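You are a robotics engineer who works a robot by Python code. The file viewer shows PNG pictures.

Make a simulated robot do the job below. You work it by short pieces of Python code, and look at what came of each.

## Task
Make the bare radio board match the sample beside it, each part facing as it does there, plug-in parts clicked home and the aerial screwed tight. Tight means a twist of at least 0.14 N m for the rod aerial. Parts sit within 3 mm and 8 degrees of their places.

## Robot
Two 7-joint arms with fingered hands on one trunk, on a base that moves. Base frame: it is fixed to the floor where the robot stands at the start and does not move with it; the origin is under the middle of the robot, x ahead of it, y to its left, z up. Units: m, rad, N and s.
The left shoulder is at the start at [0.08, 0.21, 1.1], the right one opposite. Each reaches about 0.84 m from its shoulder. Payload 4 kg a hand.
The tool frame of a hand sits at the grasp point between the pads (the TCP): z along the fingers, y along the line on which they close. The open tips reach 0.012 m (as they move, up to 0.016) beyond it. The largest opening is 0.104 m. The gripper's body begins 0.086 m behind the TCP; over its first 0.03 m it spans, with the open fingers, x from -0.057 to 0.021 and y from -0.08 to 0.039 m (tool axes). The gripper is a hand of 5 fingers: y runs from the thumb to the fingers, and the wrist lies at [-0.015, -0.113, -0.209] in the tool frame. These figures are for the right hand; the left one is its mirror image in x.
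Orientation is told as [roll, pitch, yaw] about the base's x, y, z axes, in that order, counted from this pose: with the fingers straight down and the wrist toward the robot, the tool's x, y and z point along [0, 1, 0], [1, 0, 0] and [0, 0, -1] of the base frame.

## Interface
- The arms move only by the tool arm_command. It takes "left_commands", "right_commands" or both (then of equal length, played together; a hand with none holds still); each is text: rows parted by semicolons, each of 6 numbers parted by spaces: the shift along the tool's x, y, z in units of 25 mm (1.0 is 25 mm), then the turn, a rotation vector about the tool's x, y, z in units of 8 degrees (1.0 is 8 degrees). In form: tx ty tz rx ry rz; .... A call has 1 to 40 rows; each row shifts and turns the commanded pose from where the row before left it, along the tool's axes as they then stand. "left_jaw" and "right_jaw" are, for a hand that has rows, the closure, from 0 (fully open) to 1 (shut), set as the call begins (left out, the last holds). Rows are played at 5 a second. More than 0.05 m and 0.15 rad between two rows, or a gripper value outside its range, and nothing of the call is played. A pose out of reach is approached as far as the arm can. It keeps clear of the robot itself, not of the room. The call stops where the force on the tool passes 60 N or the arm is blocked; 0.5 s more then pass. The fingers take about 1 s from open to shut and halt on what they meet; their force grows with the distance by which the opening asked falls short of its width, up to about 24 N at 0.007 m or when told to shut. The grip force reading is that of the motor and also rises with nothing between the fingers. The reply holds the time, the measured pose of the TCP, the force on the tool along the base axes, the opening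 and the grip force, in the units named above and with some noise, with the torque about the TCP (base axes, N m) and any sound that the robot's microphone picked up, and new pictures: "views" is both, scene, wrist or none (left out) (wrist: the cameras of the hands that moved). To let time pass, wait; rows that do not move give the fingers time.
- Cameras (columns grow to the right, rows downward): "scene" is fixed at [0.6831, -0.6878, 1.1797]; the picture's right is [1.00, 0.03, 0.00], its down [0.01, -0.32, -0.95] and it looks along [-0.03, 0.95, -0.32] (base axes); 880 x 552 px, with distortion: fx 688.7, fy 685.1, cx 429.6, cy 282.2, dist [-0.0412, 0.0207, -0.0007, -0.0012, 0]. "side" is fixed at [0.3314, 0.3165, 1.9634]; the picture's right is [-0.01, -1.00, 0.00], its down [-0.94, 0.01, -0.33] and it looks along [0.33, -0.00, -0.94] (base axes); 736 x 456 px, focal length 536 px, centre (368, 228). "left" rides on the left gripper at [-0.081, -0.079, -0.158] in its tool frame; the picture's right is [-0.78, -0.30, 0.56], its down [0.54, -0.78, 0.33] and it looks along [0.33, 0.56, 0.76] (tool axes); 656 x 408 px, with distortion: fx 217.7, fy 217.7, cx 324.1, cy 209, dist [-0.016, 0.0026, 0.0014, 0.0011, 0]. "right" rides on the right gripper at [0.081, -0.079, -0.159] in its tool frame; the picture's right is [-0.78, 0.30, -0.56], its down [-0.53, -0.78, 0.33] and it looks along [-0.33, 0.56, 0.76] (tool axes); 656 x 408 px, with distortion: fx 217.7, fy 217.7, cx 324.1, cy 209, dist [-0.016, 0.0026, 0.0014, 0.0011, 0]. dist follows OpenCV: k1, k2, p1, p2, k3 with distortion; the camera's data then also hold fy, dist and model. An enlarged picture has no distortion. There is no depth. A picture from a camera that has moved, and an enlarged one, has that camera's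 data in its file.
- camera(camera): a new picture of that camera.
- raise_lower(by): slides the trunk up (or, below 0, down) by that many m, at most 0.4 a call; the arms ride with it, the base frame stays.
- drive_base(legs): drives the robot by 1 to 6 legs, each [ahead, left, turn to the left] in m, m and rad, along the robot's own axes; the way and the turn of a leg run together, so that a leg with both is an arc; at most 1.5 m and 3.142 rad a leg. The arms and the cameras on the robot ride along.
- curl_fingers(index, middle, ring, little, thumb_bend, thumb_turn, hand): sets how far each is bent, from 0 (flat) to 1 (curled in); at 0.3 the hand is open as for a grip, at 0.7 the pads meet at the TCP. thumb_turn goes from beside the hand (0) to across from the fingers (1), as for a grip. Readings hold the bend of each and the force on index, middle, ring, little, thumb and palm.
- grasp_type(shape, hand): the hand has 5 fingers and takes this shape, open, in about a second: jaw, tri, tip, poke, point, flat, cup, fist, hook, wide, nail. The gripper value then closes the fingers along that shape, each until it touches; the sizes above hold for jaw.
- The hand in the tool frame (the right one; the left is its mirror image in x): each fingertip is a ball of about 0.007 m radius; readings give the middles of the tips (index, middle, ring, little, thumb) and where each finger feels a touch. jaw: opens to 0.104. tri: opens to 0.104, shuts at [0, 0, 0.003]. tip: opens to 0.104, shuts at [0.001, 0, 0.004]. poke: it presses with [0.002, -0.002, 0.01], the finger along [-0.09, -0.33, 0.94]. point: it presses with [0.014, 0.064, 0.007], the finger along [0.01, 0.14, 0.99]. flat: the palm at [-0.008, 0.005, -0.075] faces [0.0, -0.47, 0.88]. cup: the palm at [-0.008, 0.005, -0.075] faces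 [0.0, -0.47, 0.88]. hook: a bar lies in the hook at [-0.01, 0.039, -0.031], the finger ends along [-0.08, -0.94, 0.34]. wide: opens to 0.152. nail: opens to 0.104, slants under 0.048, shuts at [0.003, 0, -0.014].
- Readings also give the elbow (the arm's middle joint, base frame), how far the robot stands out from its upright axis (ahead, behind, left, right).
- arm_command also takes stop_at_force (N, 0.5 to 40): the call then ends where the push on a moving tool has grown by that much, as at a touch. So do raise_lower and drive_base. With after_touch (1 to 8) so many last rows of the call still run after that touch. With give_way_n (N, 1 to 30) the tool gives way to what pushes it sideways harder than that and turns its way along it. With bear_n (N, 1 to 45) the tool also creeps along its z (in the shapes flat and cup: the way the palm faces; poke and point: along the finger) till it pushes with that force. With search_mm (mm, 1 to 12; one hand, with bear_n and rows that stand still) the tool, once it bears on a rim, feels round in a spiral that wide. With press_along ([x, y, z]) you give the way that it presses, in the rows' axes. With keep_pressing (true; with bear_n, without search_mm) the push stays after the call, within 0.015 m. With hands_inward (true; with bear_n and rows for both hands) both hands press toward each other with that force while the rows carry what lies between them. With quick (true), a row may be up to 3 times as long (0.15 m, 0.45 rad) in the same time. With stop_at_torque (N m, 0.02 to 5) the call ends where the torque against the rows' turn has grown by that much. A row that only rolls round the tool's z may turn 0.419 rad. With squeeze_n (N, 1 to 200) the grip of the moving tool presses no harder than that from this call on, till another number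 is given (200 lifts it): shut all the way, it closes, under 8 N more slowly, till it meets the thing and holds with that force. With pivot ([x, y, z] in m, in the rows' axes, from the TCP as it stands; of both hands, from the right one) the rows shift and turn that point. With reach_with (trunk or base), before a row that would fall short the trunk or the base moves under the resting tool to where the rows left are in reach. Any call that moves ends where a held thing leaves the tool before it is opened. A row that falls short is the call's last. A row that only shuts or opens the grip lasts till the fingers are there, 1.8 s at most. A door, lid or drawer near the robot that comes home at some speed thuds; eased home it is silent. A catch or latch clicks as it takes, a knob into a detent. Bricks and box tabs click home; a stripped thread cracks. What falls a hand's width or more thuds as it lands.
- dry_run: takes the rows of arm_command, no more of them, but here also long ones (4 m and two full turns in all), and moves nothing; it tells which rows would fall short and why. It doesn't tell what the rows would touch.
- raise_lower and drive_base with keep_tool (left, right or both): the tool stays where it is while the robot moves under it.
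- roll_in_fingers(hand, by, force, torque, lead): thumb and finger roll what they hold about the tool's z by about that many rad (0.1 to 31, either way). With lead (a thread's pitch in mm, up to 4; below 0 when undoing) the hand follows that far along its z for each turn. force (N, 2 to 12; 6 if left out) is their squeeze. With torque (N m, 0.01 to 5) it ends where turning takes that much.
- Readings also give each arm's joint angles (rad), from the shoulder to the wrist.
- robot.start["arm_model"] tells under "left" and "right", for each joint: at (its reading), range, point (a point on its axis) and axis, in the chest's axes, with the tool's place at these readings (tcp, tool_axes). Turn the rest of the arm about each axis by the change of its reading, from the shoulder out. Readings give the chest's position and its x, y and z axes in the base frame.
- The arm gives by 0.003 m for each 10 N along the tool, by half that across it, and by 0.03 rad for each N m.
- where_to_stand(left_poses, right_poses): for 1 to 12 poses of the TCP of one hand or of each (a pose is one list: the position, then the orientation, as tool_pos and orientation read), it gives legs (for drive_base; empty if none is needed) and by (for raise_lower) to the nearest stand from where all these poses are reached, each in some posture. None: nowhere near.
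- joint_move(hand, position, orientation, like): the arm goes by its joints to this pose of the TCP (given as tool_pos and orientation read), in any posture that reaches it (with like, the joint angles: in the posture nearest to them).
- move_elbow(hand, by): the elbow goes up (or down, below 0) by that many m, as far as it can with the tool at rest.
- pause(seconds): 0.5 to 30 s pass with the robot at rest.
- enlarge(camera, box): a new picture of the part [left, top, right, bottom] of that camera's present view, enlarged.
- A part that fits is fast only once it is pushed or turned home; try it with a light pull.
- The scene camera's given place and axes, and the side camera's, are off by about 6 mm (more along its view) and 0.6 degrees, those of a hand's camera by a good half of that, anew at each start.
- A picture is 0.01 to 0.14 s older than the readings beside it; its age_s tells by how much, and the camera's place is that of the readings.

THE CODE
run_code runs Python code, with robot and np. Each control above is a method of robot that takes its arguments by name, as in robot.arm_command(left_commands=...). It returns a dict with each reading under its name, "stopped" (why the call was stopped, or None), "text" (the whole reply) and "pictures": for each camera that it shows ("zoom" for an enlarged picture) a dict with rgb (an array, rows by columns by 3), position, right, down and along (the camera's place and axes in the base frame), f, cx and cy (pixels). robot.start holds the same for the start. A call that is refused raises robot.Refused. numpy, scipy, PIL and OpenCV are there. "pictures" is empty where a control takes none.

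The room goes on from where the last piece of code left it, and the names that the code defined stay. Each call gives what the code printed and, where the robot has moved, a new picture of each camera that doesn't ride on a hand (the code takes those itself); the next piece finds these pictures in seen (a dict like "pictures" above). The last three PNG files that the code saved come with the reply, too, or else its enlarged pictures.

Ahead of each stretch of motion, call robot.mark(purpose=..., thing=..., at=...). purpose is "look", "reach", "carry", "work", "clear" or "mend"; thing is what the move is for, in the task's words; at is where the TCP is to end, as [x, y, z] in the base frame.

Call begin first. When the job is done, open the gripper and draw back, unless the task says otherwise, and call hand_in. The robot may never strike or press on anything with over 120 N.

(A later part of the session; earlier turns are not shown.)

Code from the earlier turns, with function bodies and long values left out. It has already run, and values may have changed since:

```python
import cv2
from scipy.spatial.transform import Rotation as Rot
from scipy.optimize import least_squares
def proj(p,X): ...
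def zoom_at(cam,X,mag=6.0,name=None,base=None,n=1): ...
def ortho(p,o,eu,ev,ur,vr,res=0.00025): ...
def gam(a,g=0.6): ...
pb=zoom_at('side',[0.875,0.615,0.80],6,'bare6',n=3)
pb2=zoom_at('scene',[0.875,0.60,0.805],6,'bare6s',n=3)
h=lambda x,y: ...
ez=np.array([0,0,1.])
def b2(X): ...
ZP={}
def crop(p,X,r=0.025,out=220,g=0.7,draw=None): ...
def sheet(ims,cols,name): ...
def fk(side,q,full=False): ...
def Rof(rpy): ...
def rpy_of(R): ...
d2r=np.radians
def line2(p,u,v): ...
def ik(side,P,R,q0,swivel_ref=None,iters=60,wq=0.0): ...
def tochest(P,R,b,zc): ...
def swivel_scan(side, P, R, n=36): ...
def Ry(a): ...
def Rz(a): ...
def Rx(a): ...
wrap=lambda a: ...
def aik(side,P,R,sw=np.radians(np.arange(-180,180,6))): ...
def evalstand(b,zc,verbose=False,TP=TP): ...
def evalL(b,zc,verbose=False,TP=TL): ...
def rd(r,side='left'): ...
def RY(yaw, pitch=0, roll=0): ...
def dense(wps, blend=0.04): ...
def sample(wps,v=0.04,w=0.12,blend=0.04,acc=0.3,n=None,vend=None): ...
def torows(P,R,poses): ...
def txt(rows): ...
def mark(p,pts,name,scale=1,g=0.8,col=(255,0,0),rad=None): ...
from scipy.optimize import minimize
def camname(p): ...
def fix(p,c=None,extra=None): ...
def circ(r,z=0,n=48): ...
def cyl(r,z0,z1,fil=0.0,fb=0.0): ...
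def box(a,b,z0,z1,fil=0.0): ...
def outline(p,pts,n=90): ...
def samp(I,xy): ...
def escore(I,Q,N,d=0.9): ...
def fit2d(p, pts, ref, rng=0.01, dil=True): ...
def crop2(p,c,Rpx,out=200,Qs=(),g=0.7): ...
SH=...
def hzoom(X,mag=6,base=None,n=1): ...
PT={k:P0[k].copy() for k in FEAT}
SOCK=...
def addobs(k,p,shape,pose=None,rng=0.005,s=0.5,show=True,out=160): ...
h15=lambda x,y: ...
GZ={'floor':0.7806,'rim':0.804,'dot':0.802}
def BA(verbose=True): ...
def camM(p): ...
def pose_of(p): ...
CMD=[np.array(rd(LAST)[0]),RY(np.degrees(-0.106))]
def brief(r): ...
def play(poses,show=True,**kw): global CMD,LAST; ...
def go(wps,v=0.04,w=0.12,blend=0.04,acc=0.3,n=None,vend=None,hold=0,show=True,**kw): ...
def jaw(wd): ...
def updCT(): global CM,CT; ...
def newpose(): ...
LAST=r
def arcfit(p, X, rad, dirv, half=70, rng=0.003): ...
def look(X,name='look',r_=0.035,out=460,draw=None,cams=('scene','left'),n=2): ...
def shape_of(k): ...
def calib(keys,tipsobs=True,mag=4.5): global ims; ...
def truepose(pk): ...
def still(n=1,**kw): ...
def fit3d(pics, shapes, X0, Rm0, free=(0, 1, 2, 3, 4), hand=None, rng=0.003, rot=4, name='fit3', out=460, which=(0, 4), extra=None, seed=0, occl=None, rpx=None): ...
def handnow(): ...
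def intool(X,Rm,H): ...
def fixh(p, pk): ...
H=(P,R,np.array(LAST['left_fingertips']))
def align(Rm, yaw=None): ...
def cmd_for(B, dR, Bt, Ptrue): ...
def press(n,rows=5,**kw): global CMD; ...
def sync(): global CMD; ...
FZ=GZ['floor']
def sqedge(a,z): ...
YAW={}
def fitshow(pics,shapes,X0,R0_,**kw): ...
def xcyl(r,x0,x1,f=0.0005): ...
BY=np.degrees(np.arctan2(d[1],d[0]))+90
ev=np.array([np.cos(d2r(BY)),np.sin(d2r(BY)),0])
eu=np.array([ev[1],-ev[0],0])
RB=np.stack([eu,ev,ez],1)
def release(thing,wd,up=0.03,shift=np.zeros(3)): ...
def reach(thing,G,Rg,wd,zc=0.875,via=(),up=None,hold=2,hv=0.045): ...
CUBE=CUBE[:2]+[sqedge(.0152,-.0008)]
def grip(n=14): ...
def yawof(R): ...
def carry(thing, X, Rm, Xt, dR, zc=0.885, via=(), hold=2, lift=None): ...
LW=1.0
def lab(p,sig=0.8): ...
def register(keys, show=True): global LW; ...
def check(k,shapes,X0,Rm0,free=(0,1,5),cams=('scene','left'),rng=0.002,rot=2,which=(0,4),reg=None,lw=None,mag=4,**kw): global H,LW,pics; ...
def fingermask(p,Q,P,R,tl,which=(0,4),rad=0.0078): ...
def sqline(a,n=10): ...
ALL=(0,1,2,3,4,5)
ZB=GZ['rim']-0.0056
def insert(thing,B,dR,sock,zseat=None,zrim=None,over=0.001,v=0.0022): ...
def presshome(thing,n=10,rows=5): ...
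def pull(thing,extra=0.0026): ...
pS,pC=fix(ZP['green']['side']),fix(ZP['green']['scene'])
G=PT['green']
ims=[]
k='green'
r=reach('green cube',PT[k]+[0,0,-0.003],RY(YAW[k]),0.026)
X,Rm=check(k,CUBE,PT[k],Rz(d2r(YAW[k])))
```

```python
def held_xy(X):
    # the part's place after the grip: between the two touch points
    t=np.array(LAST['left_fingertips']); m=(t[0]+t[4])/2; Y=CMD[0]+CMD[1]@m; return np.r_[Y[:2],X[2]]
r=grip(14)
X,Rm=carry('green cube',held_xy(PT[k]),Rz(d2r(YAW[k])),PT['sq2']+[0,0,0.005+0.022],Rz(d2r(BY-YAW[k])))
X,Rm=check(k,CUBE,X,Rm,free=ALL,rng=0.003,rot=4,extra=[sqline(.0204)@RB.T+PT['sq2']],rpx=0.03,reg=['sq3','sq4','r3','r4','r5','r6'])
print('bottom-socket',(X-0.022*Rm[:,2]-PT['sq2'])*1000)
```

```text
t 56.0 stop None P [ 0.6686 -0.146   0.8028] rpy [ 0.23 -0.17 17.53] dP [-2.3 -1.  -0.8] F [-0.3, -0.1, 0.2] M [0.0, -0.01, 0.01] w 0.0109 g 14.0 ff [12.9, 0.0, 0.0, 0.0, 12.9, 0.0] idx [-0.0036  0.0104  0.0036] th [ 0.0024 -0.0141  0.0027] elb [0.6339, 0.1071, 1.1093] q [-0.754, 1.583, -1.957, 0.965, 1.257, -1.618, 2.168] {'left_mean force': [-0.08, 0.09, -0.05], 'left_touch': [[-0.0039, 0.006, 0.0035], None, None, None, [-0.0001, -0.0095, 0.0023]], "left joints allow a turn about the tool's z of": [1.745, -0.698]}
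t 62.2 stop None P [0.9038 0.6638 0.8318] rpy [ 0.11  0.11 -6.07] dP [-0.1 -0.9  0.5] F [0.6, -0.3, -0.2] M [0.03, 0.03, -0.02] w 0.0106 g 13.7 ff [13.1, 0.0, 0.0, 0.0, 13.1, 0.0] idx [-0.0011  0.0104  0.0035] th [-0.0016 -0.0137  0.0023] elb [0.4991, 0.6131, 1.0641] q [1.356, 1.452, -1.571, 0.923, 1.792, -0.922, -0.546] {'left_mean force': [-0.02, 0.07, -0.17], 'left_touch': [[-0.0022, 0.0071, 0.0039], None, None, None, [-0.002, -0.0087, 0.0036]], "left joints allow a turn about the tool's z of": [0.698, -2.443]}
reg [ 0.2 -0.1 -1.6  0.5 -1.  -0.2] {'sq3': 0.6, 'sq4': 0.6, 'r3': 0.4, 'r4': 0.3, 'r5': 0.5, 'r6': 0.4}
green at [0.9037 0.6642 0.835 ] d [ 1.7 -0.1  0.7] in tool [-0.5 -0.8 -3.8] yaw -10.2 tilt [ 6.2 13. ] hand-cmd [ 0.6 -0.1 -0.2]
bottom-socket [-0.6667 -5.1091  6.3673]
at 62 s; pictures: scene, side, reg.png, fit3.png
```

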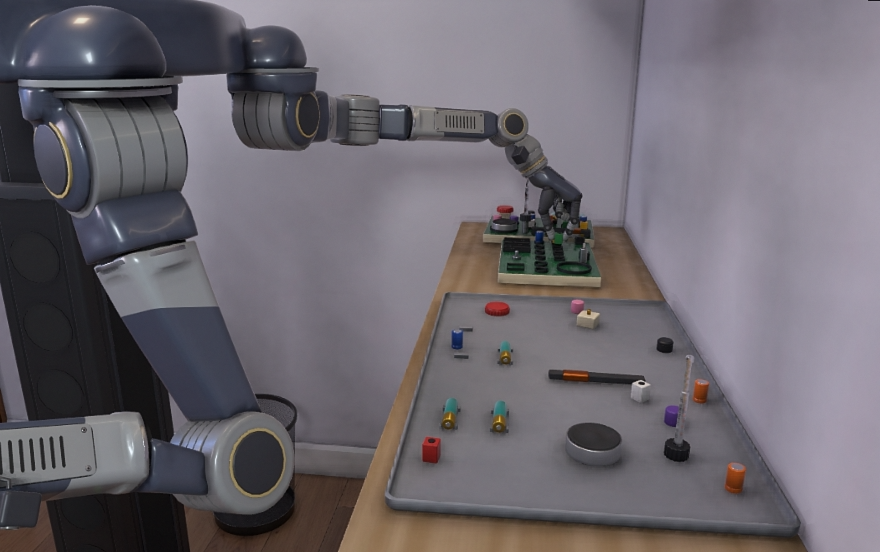

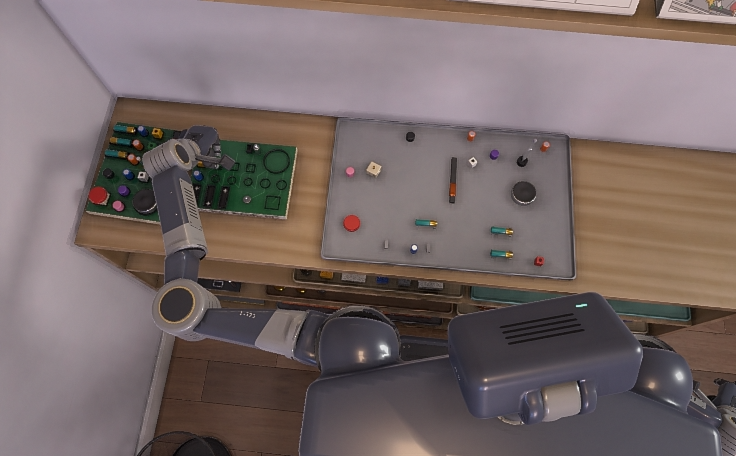

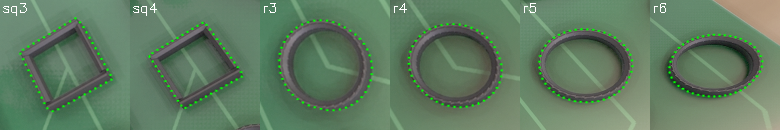

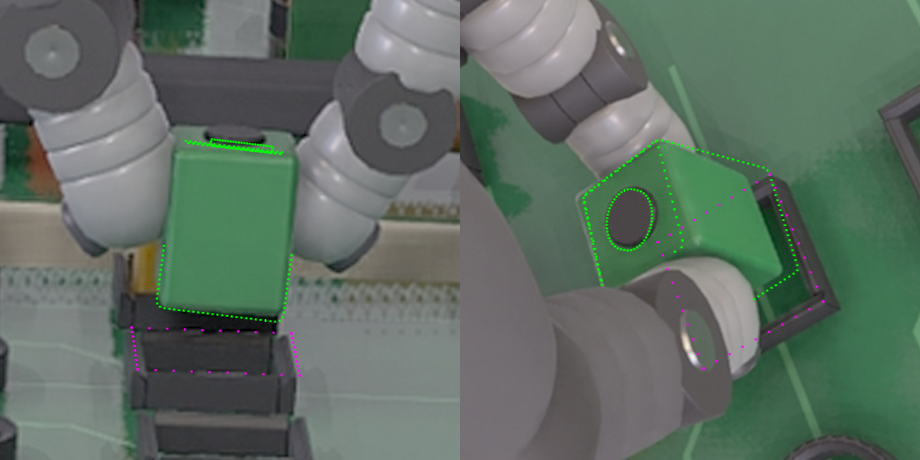

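```python
def fingermask(p,Q,P,R,tl,which=(0,4),rad=0.0074):
    m=np.ones(len(Q),bool); o=R.T@(p['position']-P)
    for i in which:
        sg=-1 if i==4 else 1; c_=o[1]*sg/np.linalg.norm(o[:2])
        if c_<-0.3: continue
        out=0.0035 if c_<0.3 else 0.0
        for t in np.linspace(0,1,8):
            X=P+R@(tl[i]+[0,sg*out,0]+t*np.array([0,sg*0.014,-0.028])); c=proj(p,X)[0]; k=p['f']/((X-p['position'])@p['along'])
            m&=np.linalg.norm(Q-c,axis=1)>(rad+0.002*t)*k
    return m
def faces(a,b,z0,z1,ins=0.0003):
    F=[]; a2,b2=a/2-ins,b/2-ins; z0+=ins; z1-=ins
    for s in(-1,1):
        F.append((np.array([[s*a2,y,z] for y in(-b2,b2) for z in(z0,z1)]),np.array([s,0,0.])))
        F.append((np.array([[x,s*b2,z] for x in(-a2,a2) for z in(z0,z1)]),np.array([0,s,0.])))
    F.append((np.array([[x,y,z1] for x in(-a2,a2) for y in(-b2,b2)]),np.array([0,0,1.]))); return F
def fit3d(pics,shapes,X0,Rm0,free=(0,1,2,3,4),hand=None,rng=0.003,rot=4,name='fit3',out=460,which=(0,4),extra=None,seed=0,occl=None,rpx=None,prior=0.03):
    pics=[p if p.get('fixed') else fix(p) for p in pics]; free=list(free)
    def vis(p):
        o=[]
        for s in shapes:
            if isinstance(s,tuple):
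                d=p['position']-(Rm0@s[0].mean(0)+X0)
                if (Rm0@s[1])@d/np.linalg.norm(d)>0.2: o.append(s[0])
            else: o.append(s)
        return o
    SV=[vis(p) for p in pics]
    def pose(x):
        v=np.zeros(6); v[free]=x; return X0+v[:3]*0.001,Rot.from_rotvec(d2r(v[3:]*2)).as_matrix()@Rm0
    def edges(x):
        X,Rm=pose(x); o=[]
        for p,sv in zip(pics,SV):
            QN=[outline(p,s@Rm.T+X,n=120 if j==0 else 44) for j,s in enumerate(sv)]
            o.append((np.vstack([a for a,b in QN]),np.vstack([b for a,b in QN])))
        return o
    def masks(E):
        ms=[]
        for p,(Q,N) in zip(pics,E):
            m=fingermask(p,Q,*hand,which=which) if hand else np.ones(len(Q),bool)
            if occl: m&=occl(p,Q)
            H_,W_=p['rgb'].shape[:2]; ms.append(m&(Q[:,0]>2)&(Q[:,0]<W_-3)&(Q[:,1]>2)&(Q[:,1]<H_-3))
        return ms
    x=np.zeros(len(free)); sc=np.array([rng*1000]*3+[rot/2]*3)[free]; rs=np.random.RandomState(seed)
    for stage,(mm,nrand) in enumerate(((0.0005,400),(0.0003,0),(0.00015,0))):
        ms=masks(edges(x)); ks=[max(0.9,round(mm*p['f']/np.linalg.norm(X0-p['position']),1)) for p in pics]; Is=[lab(p,max(0.8,round(k*0.9,1))) for p,k in zip(pics,ks)]
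        f=lambda x:-sum(escore(I,Q[m],N[m],k)*m.mean() for I,k,(Q,N),m in zip(Is,ks,edges(x),ms) if m.any())+prior*np.sum((x/sc)**2)*(1 if stage==0 else 0.2)
        starts=[x]
        if nrand:
            c=[x]+[x+sc*rs.uniform(-1,1,len(x)) for i in range(nrand)]; v=[f(y) for y in c]; starts=[x]+[c[i] for i in np.argsort(v)[:6]]
        best=min((minimize(f,s,method='Nelder-Mead',options=dict(initial_simplex=np.vstack([s,s+np.eye(len(s))*mm*1500]),xatol=0.03,fatol=1e-3,maxfev=400)) for s in starts),key=lambda o:o.fun); x=best.x
    X,Rm=pose(x); E=edges(x); ms=masks(E)
    if name:
        im=[]
        for p,(Q,N),m in zip(pics,E,ms):
            Qs=[Q[m]]+([np.repeat(proj(p,e),2,0) for e in extra] if extra else [])
            im.append(crop2(p,(Q.min(0)+Q.max(0))/2,rpx*p['f']/np.linalg.norm(X-p['position']) if rpx else np.ptp(Q,axis=0).max()*1.0,out,Qs,0.6))
        sheet(im,len(im),name)
    return X,Rm
CUBE=[box(.016,.016,-.022,-.0006,.0008),SH['dot'],SH['dot']*0.999]+faces(.016,.016,-.022,-.0006)
X,Rm=check(k,CUBE,PT['sq2']+[0.001,0,0.027],Rz(d2r(BY)),free=ALL,rng=0.003,rot=4,extra=[sqline(.0204)@RB.T+PT['sq2']],rpx=0.03,reg=['sq3','sq4','r3','r4','r5','r6'],lw=1)
print('bottom-socket',(X-0.022*Rm[:,2]-PT['sq2'])*1000)
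```

```text
reg [ 0.2 -0.1 -1.7  0.5 -1.  -0.2] {'sq3': 0.7, 'sq4': 0.6, 'r3': 0.3, 'r4': 0.3, 'r5': 0.5, 'r6': 0.5}
green at [0.9028 0.6631 0.8365] d [-0.2 -1.2  2.1] in tool [-1.6 -1.5 -5.3] yaw -8.5 tilt [2.  2.2] hand-cmd [ 0.6 -0.1 -0.2]
bottom-socket [ 0.0688 -2.0517  7.18  ]
at 62 s; pictures: reg.png, fit3.png
```

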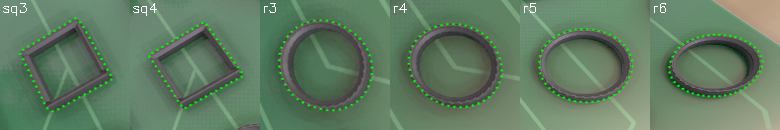

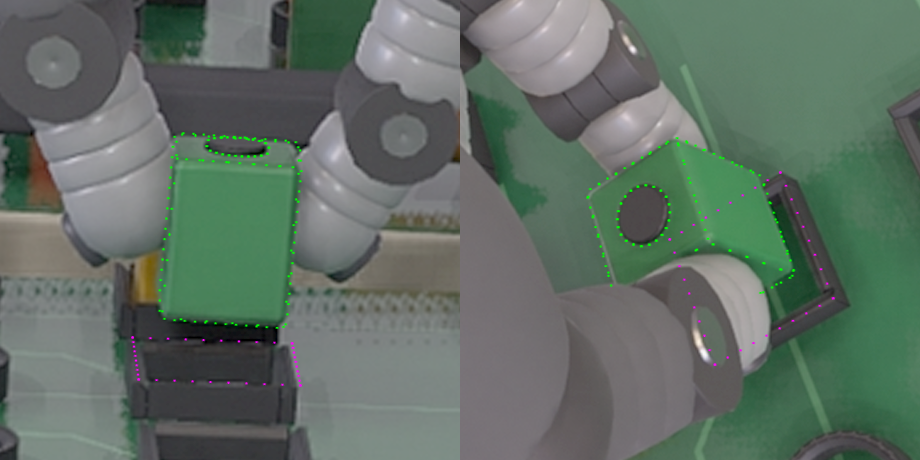

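```python
BKEYS=list(SOCK); BREF={k:PT[k].copy() for k in SOCK}; BY0=BY; BC0=np.mean([BREF[k] for k in SOCK],0); BPOSE=np.zeros(3)
def bmap(X,b): return BC0+Rz(b[2])@(X-BC0)+[b[0],b[1],0]
def setboard(b):
    global BPOSE,BY,eu,ev,RB
    BPOSE=np.array(b); BY=BY0+np.degrees(b[2]); ev=np.array([np.cos(d2r(BY)),np.sin(d2r(BY)),0]); eu=np.array([ev[1],-ev[0],0]); RB=np.stack([eu,ev,ez],1)
    for k in BREF: PT[k]=bmap(BREF[k],b)
def boardfit(side_keys,scene_keys,apply=True):
    global LW
    LW=1.0; ob=[]; im=[]
    for c,keys,p0 in (('side',side_keys,pb),('scene',scene_keys,pb2)):
        if not keys: continue
        p=zoom_at(c,[0.875,0.615,0.80] if c=='side' else [0.875,0.60,0.805],6,n=2); pf=fix(p); p0f=fix(p0)
        for k in keys:
            # match the start picture's patch round this socket
            Q,_=outline(p0f,SH[SOCK[k]]@RB.T+BREF[k]); lo=np.maximum(np.floor(Q.min(0)).astype(int)-2,0); hi=np.ceil(Q.max(0)).astype(int)+3
            T=cv2.cvtColor(p0['rgb'],cv2.COLOR_RGB2GRAY)[lo[1]:hi[1],lo[0]:hi[0]].astype(np.float32); I=cv2.cvtColor(p['rgb'],cv2.COLOR_RGB2GRAY).astype(np.float32)
            g=np.round(proj(pf,PT[k])[0]-proj(p0f,BREF[k])[0]).astype(int); m=12; I=cv2.copyMakeBorder(I,80,80,80,80,cv2.BORDER_REPLICATE)
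            W_=I[80+lo[1]+g[1]-m:80+lo[1]+g[1]+T.shape[0]+m,80+lo[0]+g[0]-m:80+lo[0]+g[0]+T.shape[1]+m]; C=cv2.matchTemplate(W_,T,cv2.TM_CCOEFF_NORMED); y,x=np.unravel_index(C.argmax(),C.shape)
            if C.max()<0.8 or not(0<x<2*m and 0<y<2*m): continue
            sub=lambda a,b,c_:0.5*(a-c_)/(a-2*b+c_)
            s=g+[x-m+sub(C[y,x-1],C[y,x],C[y,x+1]),y-m+sub(C[y-1,x],C[y,x],C[y+1,x])]; ob.append((pf,k,proj(p0f,BREF[k])[0]+s,c,round(float(C.max()),2)))
    rs=lambda b:np.concatenate([proj(p,bmap(BREF[k],b))[0]-uv for p,k,uv,c,q in ob]+[(b-BPOSE)/np.array([.01,.01,.1])])
    o=least_squares(rs,BPOSE,loss='soft_l1',f_scale=0.3,x_scale=0.001)
    print('board',np.round(o.x[:2]*1000,2),'mm',round(np.degrees(o.x[2]),2),'deg',[(c[:2],k,q,round(float(e),1)) for (p,k,uv,c,q),e in zip(ob,np.linalg.norm(rs(o.x)[:-3].reshape(-1,2),axis=1))])
    if apply: setboard(o.x)
boardfit(BKEYS,BKEYS)
X,Rm=check(k,CUBE,X,Rm,free=ALL,rng=0.001,rot=2,extra=[sqline(.0204)@RB.T+PT['sq2']],rpx=0.03,reg=['sq3','sq4','r3','r4','r5','r6'],lw=1)
print('bottom-socket',(X-0.022*Rm[:,2]-PT['sq2'])*1000)
```

```text
board [-0.4  -0.14] mm 0.18 deg [('si', 'r2', 0.83, 0.1), ('si', 'r3', 0.89, 0.1), ('si', 'r4', 0.95, 0.1), ('si', 'r5', 0.93, 0.2), ('si', 'r6', 0.94, 0.2), ('si', 'spkS', 0.98, 0.1), ('si', 'sq4', 0.97, 0.1), ('si', 'tun', 0.95, 0.1), ('si', 'pot', 0.91, 0.2), ('sc', 'r2', 0.96, 0.1), ('sc', 'r3', 0.97, 0.1), ('sc', 'r4', 0.98, 0.0), ('sc', 'r5', 0.96, 0.1), ('sc', 'r6', 0.95, 0.2), ('sc', 'spkS', 0.96, 0.1), ('sc', 'sq2', 0.88, 0.1), ('sc', 'sq3', 0.95, 0.1), ('sc', 'sq4', 0.95, 0.1), ('sc', 'tun', 0.97, 0.1), ('sc', 'pot', 0.95, 0.3)]
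reg [-0.  -0.  -0.   0.  -1.1 -0.2] {'sq3': 0.3, 'sq4': 0.4, 'r3': 0.0, 'r4': 0.0, 'r5': 0.4, 'r6': 0.1}
green at [0.9025 0.663  0.8364] d [-0.3 -0.1 -0. ] in tool [-1.6 -1.4 -5.4] yaw -7.1 tilt [1.7 2.2] hand-cmd [ 0.2 -0.2 -0.2]
bottom-socket [ 0.4151 -2.0942  7.1537]
at 62 s; pictures: reg.png, fit3.png
```

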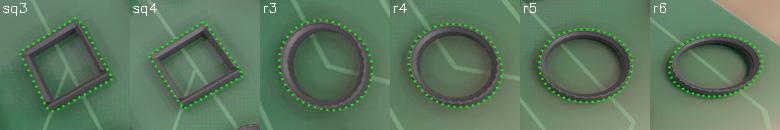

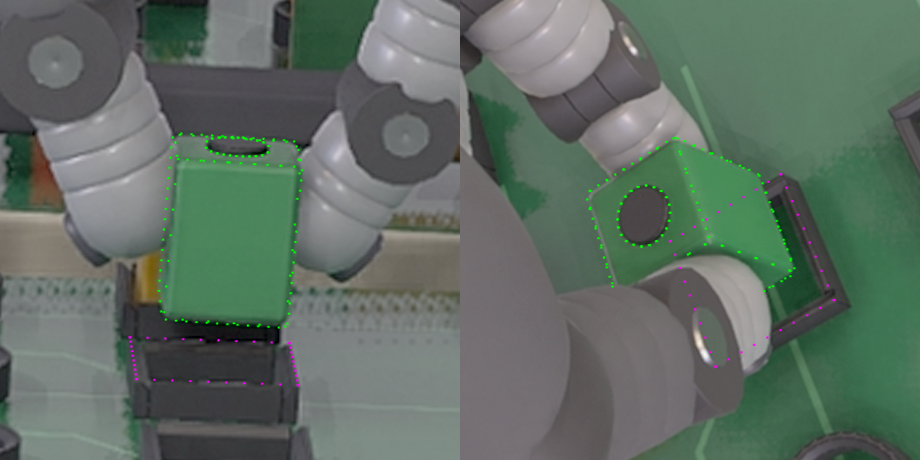

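```python
def pull(thing,extra=0.0028):
    robot.mark(purpose='work',thing=thing,at=list(rd(LAST)[0]))
    F=0.5*(np.array(LAST['left_wrist_force'])+np.array(LAST['left_mean force']))
    dz=LAST['left_wrist_force'][2]/1600+extra
    return go([(CMD[0]+[F[0]/4000,F[1]/4000,dz],CMD[1])],v=0.003,acc=1,hold=3)
def seat(thing,B,dR,sock,over=0.0025,n=9,**kw):
    r=insert(thing,B,dR,sock,over=over,**kw); snap='snap' in str(r.get('heard'))
    if not snap and not r['stopped'] and r['left_mean force'][2]<5.5:
        r=presshome(thing,n); snap='snap' in str(r.get('heard'))
    if snap: r=pull(thing)
    return snap
ok=seat('green cube',X-0.022*Rm[:,2],align(Rm,BY),PT['sq2'])
pics=look(PT['sq2']+[0,0,0.008])
```

```text
t 64.2 stop None P [0.9027 0.6657 0.8173] rpy [ 2.29 -1.32 -4.76] dP [-0.2 -0.5  1. ] F [0.2, 0.7, 3.0] M [-0.04, -0.02, -0.02] w 0.0109 g 13.9 ff [13.8, 0.0, 0.0, 0.1, 13.6, 0.0] idx [-0.0011  0.0104  0.0035] th [-0.0016 -0.0137  0.0023] elb [0.4946, 0.6156, 1.0557] q [1.384, 1.426, -1.595, 0.977, 1.731, -0.843, -0.504] {'left_mean force': [0.17, -0.14, 3.85], 'left_touch': [[-0.002, 0.0071, 0.0039], None, None, None, [-0.002, -0.0089, 0.0022]], "left joints allow a turn about the tool's z of": [0.698, -2.443], 'heard': 'snap'}
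t 65.3 stop None P [0.9031 0.6666 0.8201] rpy [ 2.23 -1.15 -4.87] dP [ 0.1  0.3 -0.8] F [1.1, -1.5, -4.0] M [0.01, -0.04, -0.08] w 0.0106 g 13.8 ff [13.0, 0.1, 0.0, 0.0, 12.4, 0.0] idx [-0.0011  0.0104  0.0035] th [-0.0016 -0.0137  0.0023] elb [0.4908, 0.6139, 1.0549] q [1.386, 1.428, -1.592, 0.979, 1.731, -0.848, -0.503] {'left_mean force': [0.25, -1.11, -3.17], 'left_touch': [[-0.0018, 0.0077, 0.0045], None, None, None, [-0.002, -0.0094, 0.0027]], "left joints allow a turn about the tool's z of": [0.698, -2.443]}
at 65 s; pictures: scene, side, look.png
```

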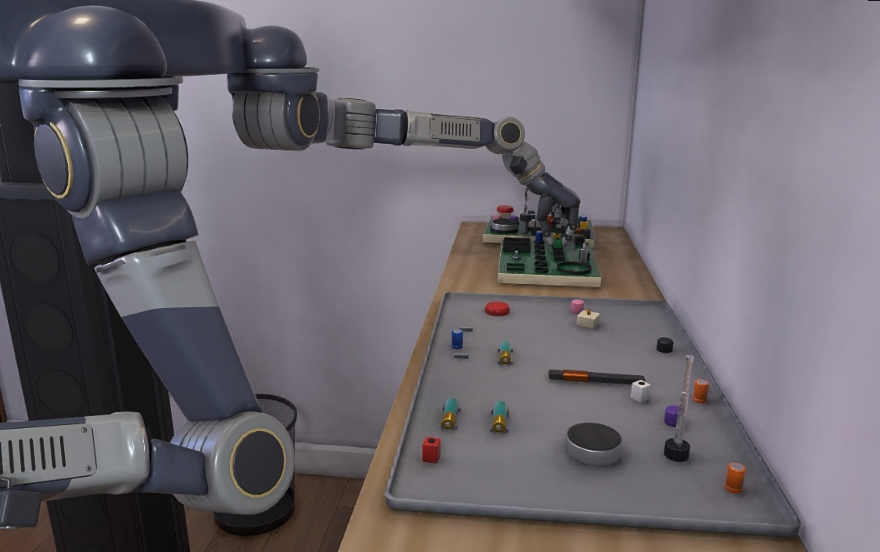

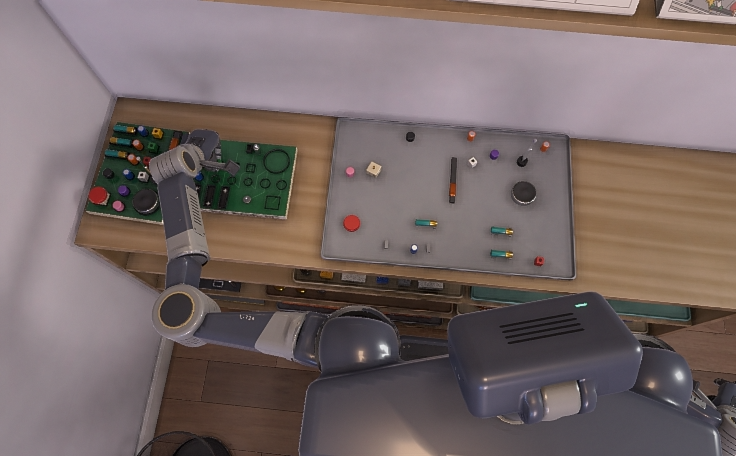

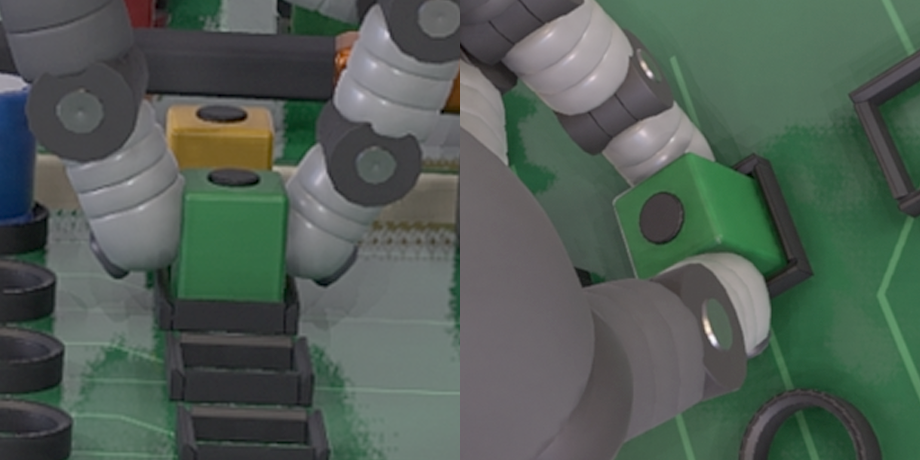

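```python
def centred(X,tol=0.0022):
    o=CMD[1].T@(X-CMD[0]); o2=H[1].T@(X-H[0])
    if abs(o2[0])>tol or abs(o2[1])>0.004: raise RuntimeError(f'part off centre {o} {o2}')
def cube_trip(k,thing,sock,reg,wd=0.026):
    r=reach(thing,PT[k]+[0,0,-0.0028],RY(YAW[k]),wd)
    X,Rm=check(k,CUBE,PT[k],Rz(d2r(YAW[k])),name='fit2',out=300); centred(X)
    if np.linalg.norm(X-PT[k])>0.0012: raise RuntimeError('moved?')
    r=grip(14)
    if not 0.007<r['left_width']<0.017: raise RuntimeError('grip')
    X,Rm=carry(thing,held_xy(PT[k]),Rz(d2r(YAW[k])),PT[sock]+[0,0,0.004+0.022],Rz(d2r(BY-YAW[k])))
    boardfit(BKEYS,BKEYS)
    X,Rm=check(k,CUBE,X,Rm,free=ALL,rng=0.003,rot=4,extra=[sqline(.0204)@RB.T+PT[sock]],rpx=0.03,reg=reg)
    print('bottom-socket',(X-0.022*Rm[:,2]-PT[sock])*1000); return X,Rm
release('green cube',0.026)
X,Rm=cube_trip('red','red cube','sq3',['sq4','r4','r5','r6','tun'])
```

```text
t 66.8 stop None P [0.9022 0.6663 0.8226] rpy [ 2.23 -1.09 -4.76] dP [-0.8  0.   1.7] F [0.2, -0.6, 0.1] M [0.01, -0.01, -0.03] w 0.0266 g 0.0 ff [0.0, 0.1, 0.0, 0.1, 0.0, 0.0] idx [0.0006 0.0197 0.0039] th [ 0.0006 -0.0208  0.0028] elb [0.4934, 0.6142, 1.0558] q [1.386, 1.431, -1.592, 0.979, 1.731, -0.852, -0.501] {'left_mean force': [0.17, -0.44, -0.71], "left joints allow a turn about the tool's z of": [0.698, -2.443], 'heard': 'pop'}
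t 73.0 stop None P [ 0.6626 -0.082   0.803 ] rpy [  0.34   0.23 -11.34] dP [-0.7 -1.3 -0.8] F [0.6, -0.1, 0.0] M [-0.01, 0.0, -0.01] w 0.0266 g 0.0 ff [0.0, 0.1, 0.0, 0.0, 0.0, 0.0] idx [-0.0012  0.02    0.0041] th [ 0.0006 -0.0208  0.0028] elb [0.7017, 0.2123, 1.0613] q [-0.346, 1.44, -1.74, 1.557, 0.824, -1.592, 1.88] {'left_mean force': [-0.05, -0.15, -0.43], "left joints allow a turn about the tool's z of": [4.014, -1.745]}
red at [ 0.6631 -0.0804  0.8066] d [-0.1  0.3  0. ] in tool [ 0.8  1.  -3.9] yaw -10.4 tilt [0. 0.] hand-cmd [-1.3 -0.3 -1.1]
t 74.5 stop None P [ 0.6625 -0.0809  0.8037] rpy [  0.34   0.23 -11.34] dP [-0.8 -0.2 -0.1] F [0.1, -0.6, 0.0] M [0.0, 0.01, -0.01] w 0.011 g 13.9 ff [13.1, 0.1, 0.0, 0.0, 13.2, 0.0] idx [-0.0011  0.0095  0.0037] th [ 0.0001 -0.0144  0.0033] elb [0.7075, 0.2124, 1.0596] q [-0.344, 1.44, -1.74, 1.557, 0.824, -1.592, 1.878] {'left_mean force': [0.03, 0.06, 0.28], 'left_touch': [[-0.001, 0.0054, 0.004], None, None, None, [0.0001, -0.01, 0.0036]], "left joints allow a turn about the tool's z of": [4.014, -1.745]}
t 80.4 stop None P [0.9005 0.6249 0.8339] rpy [ 0.4   0.06 -5.9 ] dP [ 0.6 -0.8  3.3] F [0.6, 0.1, -0.1] M [0.01, -0.01, 0.02] w 0.0101 g 13.9 ff [12.8, 0.0, 0.0, 0.0, 12.8, 0.1] idx [-0.0011  0.0095  0.0037] th [-0.0021 -0.0145  0.0035] elb [0.488, 0.6147, 1.0544] q [1.398, 1.417, -1.545, 1.108, 1.632, -0.906, -0.365] {'left_mean force': [0.0, 0.07, -0.17], 'left_touch': [[-0.001, 0.0068, 0.004], None, None, None, [-0.0017, -0.0091, 0.0034]], "left joints allow a turn about the tool's z of": [0.873, -2.443]}
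board [-0.4  -0.14] mm 0.18 deg [('si', 'r2', 0.91, 0.1), ('si', 'r3', 0.85, 0.1), ('si', 'r4', 0.88, 0.1), ('si', 'r5', 0.93, 0.2), ('si', 'r6', 0.94, 0.2), ('si', 'spkS', 0.98, 0.1), ('si', 'tun', 0.94, 0.1), ('si', 'pot', 0.85, 0.4), ('sc', 'r2', 0.95, 0.1), ('sc', 'r3', 0.97, 0.1), ('sc', 'r4', 0.98, 0.1), ('sc', 'r5', 0.98, 0.1), ('sc', 'r6', 0.96, 0.1), ('sc', 'spkS', 0.98, 0.1), ('sc', 'sq3', 0.84, 0.1), ('sc', 'sq4', 0.96, 0.1), ('sc', 'tun', 0.97, 0.1), ('sc', 'pot', 0.95, 0.3)]
reg [-0.4  0.2  0.1  0.6 -0.5  0.9] {'sq4': 0.7, 'r4': 0.4, 'r5': 0.7, 'r6': 0.7, 'tun': 1.1}
red at [0.8985 0.6254 0.8355] d [ 1.  -0.1  2.1] in tool [-0.4 -1.9 -3.8] yaw -5.2 tilt [0.3 1.1] hand-cmd [ 0.4 -0.1  1.1]
bottom-socket [ 0.9315 -0.4842  6.1391]
at 80 s; pictures: scene, side, fit2.png, reg.png, fit3.png
```

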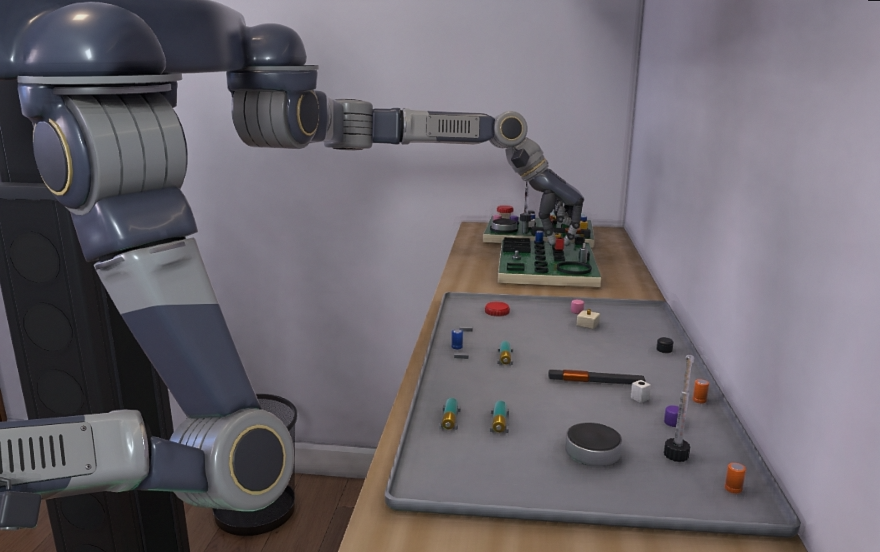

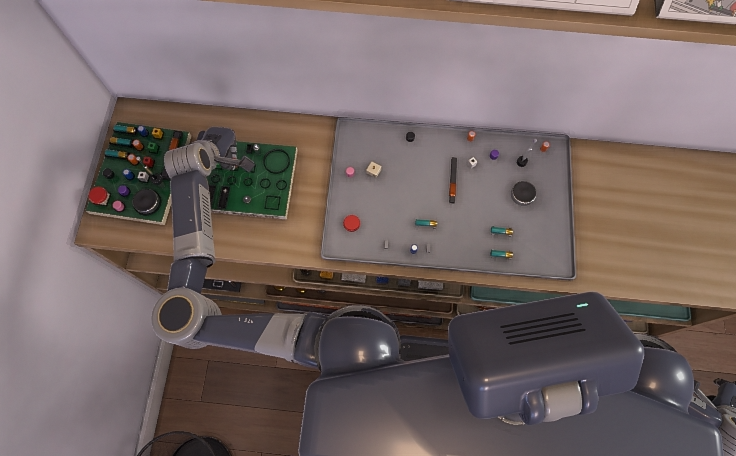

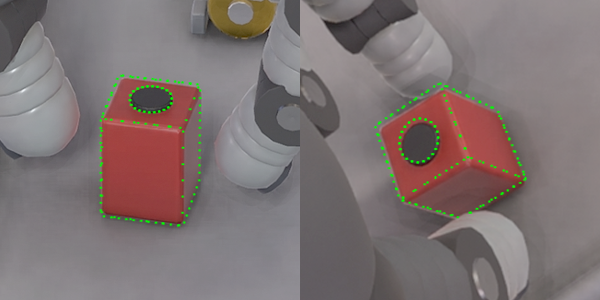

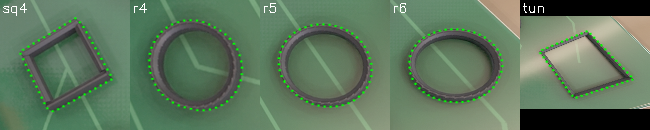

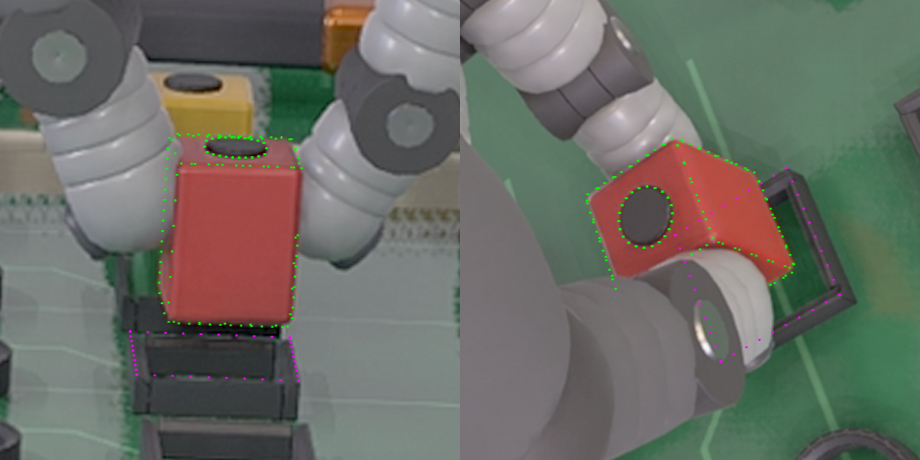

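```python
def pull(thing,extra=0.0013):
    robot.mark(purpose='work',thing=thing,at=list(rd(LAST)[0]))
    F=0.5*(np.array(LAST['left_wrist_force'])+np.array(LAST['left_mean force']))
    dz=max(F[2],LAST['left_wrist_force'][2])/1700+extra
    return go([(CMD[0]+[F[0]/4000,F[1]/4000,dz],CMD[1])],v=0.003,acc=1,hold=2)
ok=seat('red cube',X-0.022*Rm[:,2],align(Rm,BY),PT['sq3'],over=0.003)
pics=look(PT['sq3']+[0,0.02,0.008],r_=0.05,cams=('scene','left','side'))
```

```text
t 82.4 stop None P [0.9    0.6266 0.8198] rpy [ 1.2  -0.11 -6.42] dP [1.1 0.8 4. ] F [-0.6, -0.2, 5.7] M [-0.02, -0.01, 0.0] w 0.0107 g 13.6 ff [13.7, 0.0, 0.1, 0.0, 14.3, 0.0] idx [-0.0011  0.0095  0.0037] th [-0.0002 -0.0147  0.0025] elb [0.489, 0.6161, 1.0455] q [1.398, 1.391, -1.555, 1.107, 1.607, -0.885, -0.38] {'left_mean force': [-0.52, 0.71, 4.71], 'left_touch': [[-0.0009, 0.0069, 0.0039], None, None, None, [-0.0009, -0.0098, 0.0029]], "left joints allow a turn about the tool's z of": [0.873, -2.618], 'heard': 'snap'}
t 83.3 stop None P [0.8985 0.6258 0.8209] rpy [ 1.09  0.   -6.42] dP [-0.3 -0.   0.4] F [0.9, -0.3, -1.2] M [-0.01, -0.04, -0.04] w 0.0106 g 13.9 ff [13.3, 0.0, 0.0, 0.0, 13.3, 0.0] idx [-0.0011  0.0095  0.0037] th [-0.0002 -0.0147  0.0025] elb [0.4882, 0.6144, 1.0465] q [1.4, 1.393, -1.552, 1.112, 1.606, -0.888, -0.374] {'left_mean force': [-0.15, 0.41, -1.42], 'left_touch': [[-0.0008, 0.0075, 0.0037], None, None, None, [-0.0005, -0.0093, 0.0025]], "left joints allow a turn about the tool's z of": [0.873, -2.618]}
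at 83 s; pictures: scene, side, look.png
```

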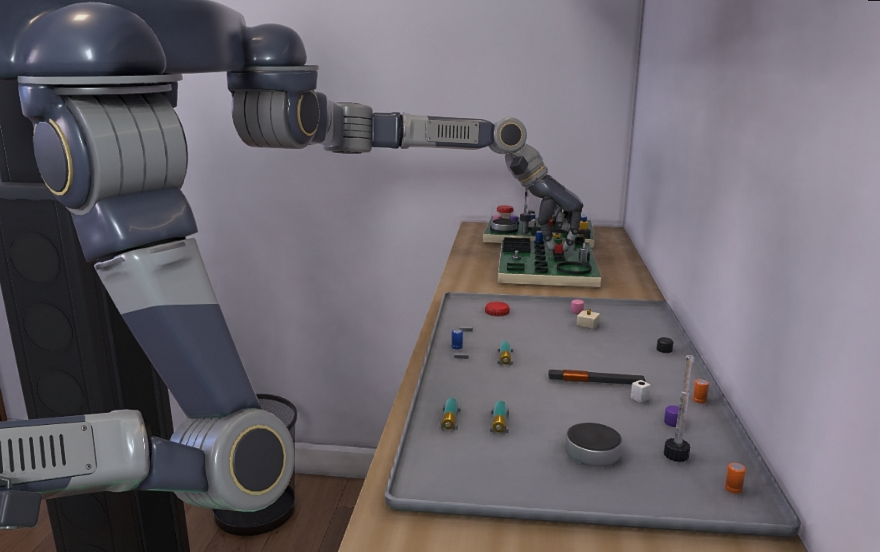

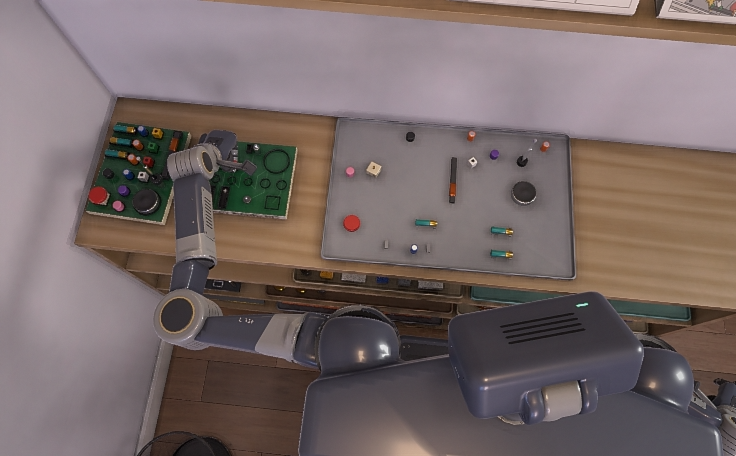

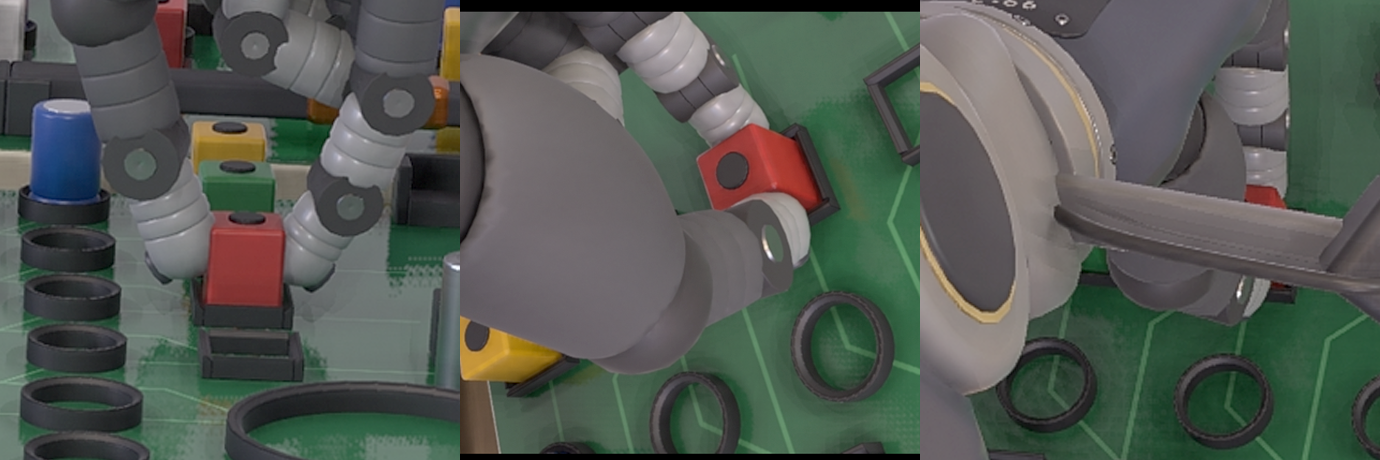

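```python
DN=np.array([0,0,-0.0008])
release('red cube',0.026,shift=DN)
G=np.r_[PT['sq2'][:2],ZB+0.0233-0.003]+0.0015*ev; Rg=RY(BY)
robot.mark(purpose='mend',thing='green cube',at=list(G))
r=go([(CMD[0]+[0,0,0.024],CMD[1]),(G+[0,0,0.024],Rg),(G,Rg)],v=0.02,blend=0.01,acc=0.35,vend=0.25,hold=1)
X,Rm=check('green',CUBE,np.r_[PT['sq2'][:2],ZB+0.0233],Rz(d2r(BY)),free=(0,1,2),lw=1,reg=['sq4','r3','r4','r5','r6'],name='fit2'); print((X[2]-ZB)*1000); centred(X)
r=grip(14)
r=go([(CMD[0]+[0,0,-0.0045],CMD[1])],v=0.002,acc=1,hold=2)
if 'snap' in str(r.get('heard')): r=pull('green cube')
pics=look(PT['sq2']+[0,0.0,0.008],r_=0.04)
```

```text
t 84.8 stop None P [0.8983 0.6259 0.8214] rpy [ 1.09  0.   -6.42] dP [-0.5  0.1  1.7] F [-0.1, -0.2, -0.2] M [0.01, -0.01, -0.03] w 0.0259 g 0.1 ff [0.0, 0.0, 0.0, 0.1, 0.0, 0.1] idx [0.0002 0.021  0.0041] th [-0.0004 -0.0214  0.0031] elb [0.4861, 0.6147, 1.0465] q [1.4, 1.393, -1.552, 1.11, 1.606, -0.89, -0.375] {"left joints allow a turn about the tool's z of": [0.873, -2.618]}
t 86.6 stop None P [0.902  0.6641 0.8236] rpy [ 0.11  0.   -5.84] dP [-0.9 -0.   1.5] F [0.7, -0.6, -0.5] M [0.01, 0.0, 0.02] w 0.0259 g 0.1 ff [0.0, 0.0, 0.1, 0.0, 0.1, 0.1] idx [0.0002 0.021  0.0041] th [-0.0004 -0.0214  0.0031] elb [0.4997, 0.6097, 1.0427] q [1.361, 1.393, -1.491, 0.93, 1.693, -0.949, -0.538] {"left joints allow a turn about the tool's z of": [0.698, -2.443]}
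reg [-0.1  0.1 -0.1 -0.6 -0.2 -0.2] {'sq4': 0.5, 'r3': 0.2, 'r4': 0.1, 'r5': 0.4, 'r6': 0.2}
green at [0.9011 0.664  0.8251] d [-0.3 -0.2  0. ] in tool [ 0.4 -1.3 -1.7] yaw -5.8 tilt [0. 0.] hand-cmd [-0.5 -0.6  1.3]
23.308969073213337
t 88.1 stop None P [0.9026 0.6633 0.8234] rpy [ 0.11  0.   -5.84] dP [-0.3 -0.8  1.3] F [-0.1, -0.1, 0.2] M [-0.02, 0.01, 0.03] w 0.0112 g 14.0 ff [12.3, 0.1, 0.1, 0.0, 12.7, 0.0] idx [-0.0008  0.0119  0.0039] th [ 0.0001 -0.0145  0.0027] elb [0.4987, 0.6123, 1.0413] q [1.358, 1.393, -1.489, 0.923, 1.693, -0.949, -0.541] {'left_mean force': [0.12, 0.04, 0.06], 'left_touch': [[-0.0013, 0.0071, 0.0047], None, None, None, [-0.0001, -0.0084, 0.0028]], "left joints allow a turn about the tool's z of": [0.698, -2.443]}
t 89.3 stop None P [0.9013 0.6647 0.8217] rpy [ 0.23 -0.23 -5.9 ] dP [-1.6  0.6  4.1] F [-0.9, 0.6, 5.7] M [-0.05, -0.03, 0.0] w 0.0121 g 14.4 ff [12.5, 0.0, 0.1, 0.1, 13.5, 0.1] idx [-0.0018  0.011   0.004 ] th [-0.0003 -0.0138  0.0022] elb [0.4975, 0.6091, 1.0423] q [1.358, 1.384, -1.487, 0.922, 1.689, -0.944, -0.545] {'left_mean force': [-0.87, 0.89, 4.56], 'left_touch': [[-0.001, 0.0073, 0.0043], None, None, None, [-0.0006, -0.0088, 0.003]], "left joints allow a turn about the tool's z of": [0.698, -2.269], 'heard': 'snap'}
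t 90.3 stop None P [0.9027 0.6657 0.8218] rpy [ 0.06 -0.06 -5.9 ] dP [ 0.   1.4 -0.4] F [-0.7, 0.6, 0.2] M [-0.02, -0.02, 0.04] w 0.012 g 13.9 ff [12.3, 0.1, 0.0, 0.1, 12.4, 0.0] idx [-0.0018  0.011   0.004 ] th [-0.0003 -0.0138  0.0022] elb [0.4982, 0.6098, 1.0437] q [1.36, 1.388, -1.485, 0.925, 1.688, -0.949, -0.543] {'left_mean force': [-0.4, -0.22, -0.13], 'left_touch': [[-0.0013, 0.0068, 0.0041], None, None, None, [0.0, -0.0087, 0.0029]], "left joints allow a turn about the tool's z of": [0.698, -2.443]}
at 90 s; pictures: scene, side, reg.png, fit2.png, look.png
```

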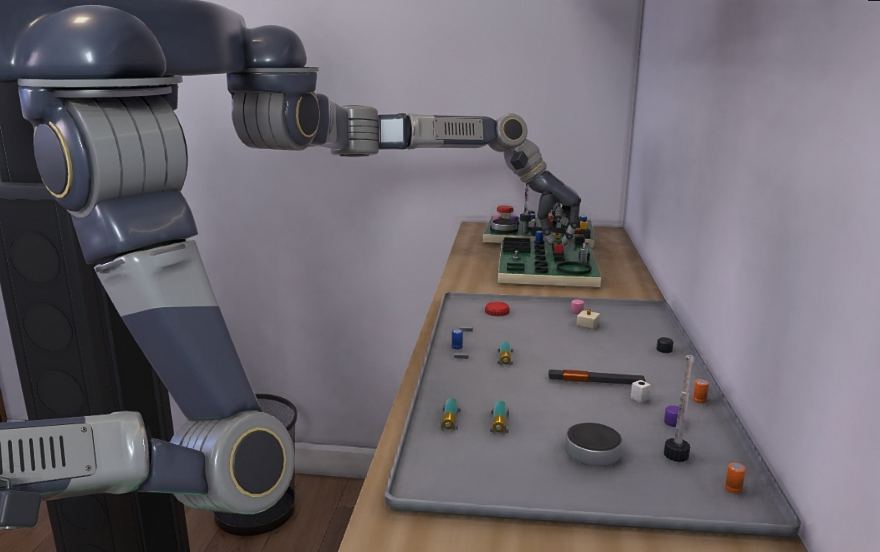

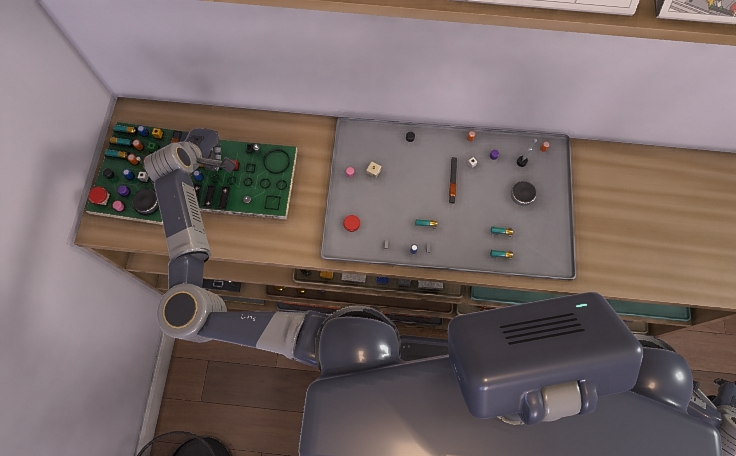

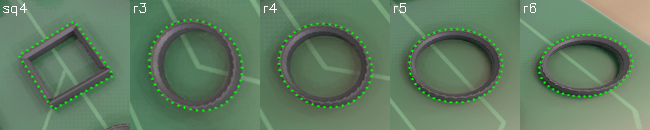

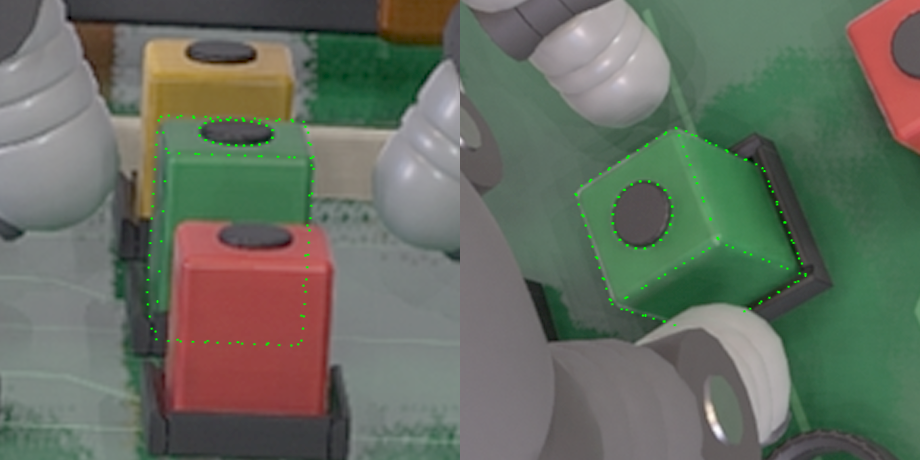

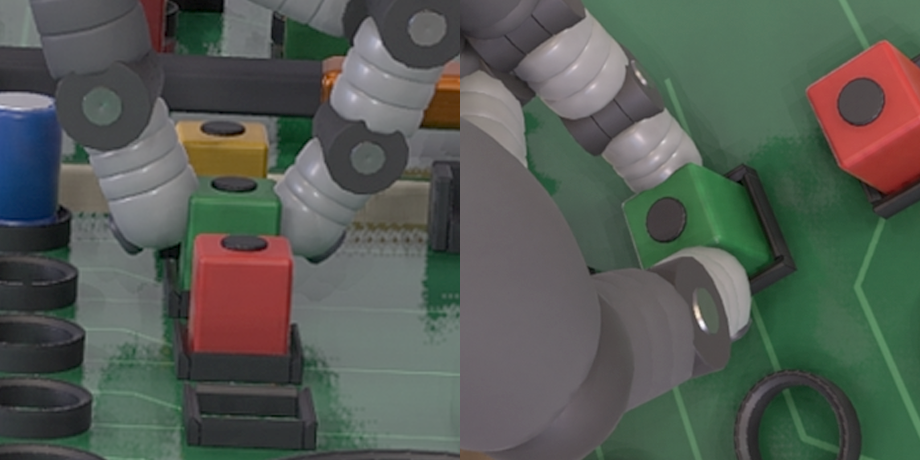

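```python
r=go([(CMD[0]+[0,0,0.0008],CMD[1])],v=0.003,acc=1,hold=2)
r=release('green cube',0.026,shift=DN)
if r.get('heard'): raise RuntimeError(r['heard'])
X,Rm=cube_trip('white','white cube','sq4',['r5','r6','spkS','tun','r4'])
```

```text
t 91.6 stop None P [0.9027 0.6657 0.8223] rpy [ 0.   -0.06 -5.9 ] dP [ 0.   1.4 -0.7] F [-0.5, -0.7, -1.6] M [-0.01, -0.02, 0.03] w 0.0117 g 14.0 ff [11.6, 0.0, 0.0, 0.0, 11.9, 0.0] idx [-0.0018  0.011   0.004 ] th [-0.001  -0.0143  0.0029] elb [0.4982, 0.6098, 1.0437] q [1.361, 1.389, -1.485, 0.929, 1.688, -0.951, -0.539] {'left_mean force': [0.24, 0.26, -0.21], 'left_touch': [[-0.0013, 0.0065, 0.0042], None, None, None, [-0.0003, -0.0092, 0.0023]], "left joints allow a turn about the tool's z of": [0.698, -2.443]}
t 93.6 stop None P [0.9018 0.6647 0.8245] rpy [ 0.06 -0.06 -5.9 ] dP [-0.9  0.4  2.3] F [0.6, 0.4, -0.4] M [0.02, 0.0, -0.05] w 0.025 g 0.0 ff [0.0, 0.0, 0.1, 0.0, 0.0, 0.1] idx [0.0007 0.0208 0.0038] th [ 0.     -0.0211  0.0037] elb [0.4982, 0.6098, 1.0437] q [1.358, 1.389, -1.484, 0.925, 1.688, -0.953, -0.541] {"left joints allow a turn about the tool's z of": [0.698, -2.443], 'heard': 'pop'}
Traceback (most recent call last):
  File "code60", line 4, in <module>
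    if r.get('heard'): raise RuntimeError(r['heard'])
                       ^^^^^^^^^^^^^^^^^^^^^^^^^^^^^^
RuntimeError: pop
at 94 s; pictures: scene, side
```

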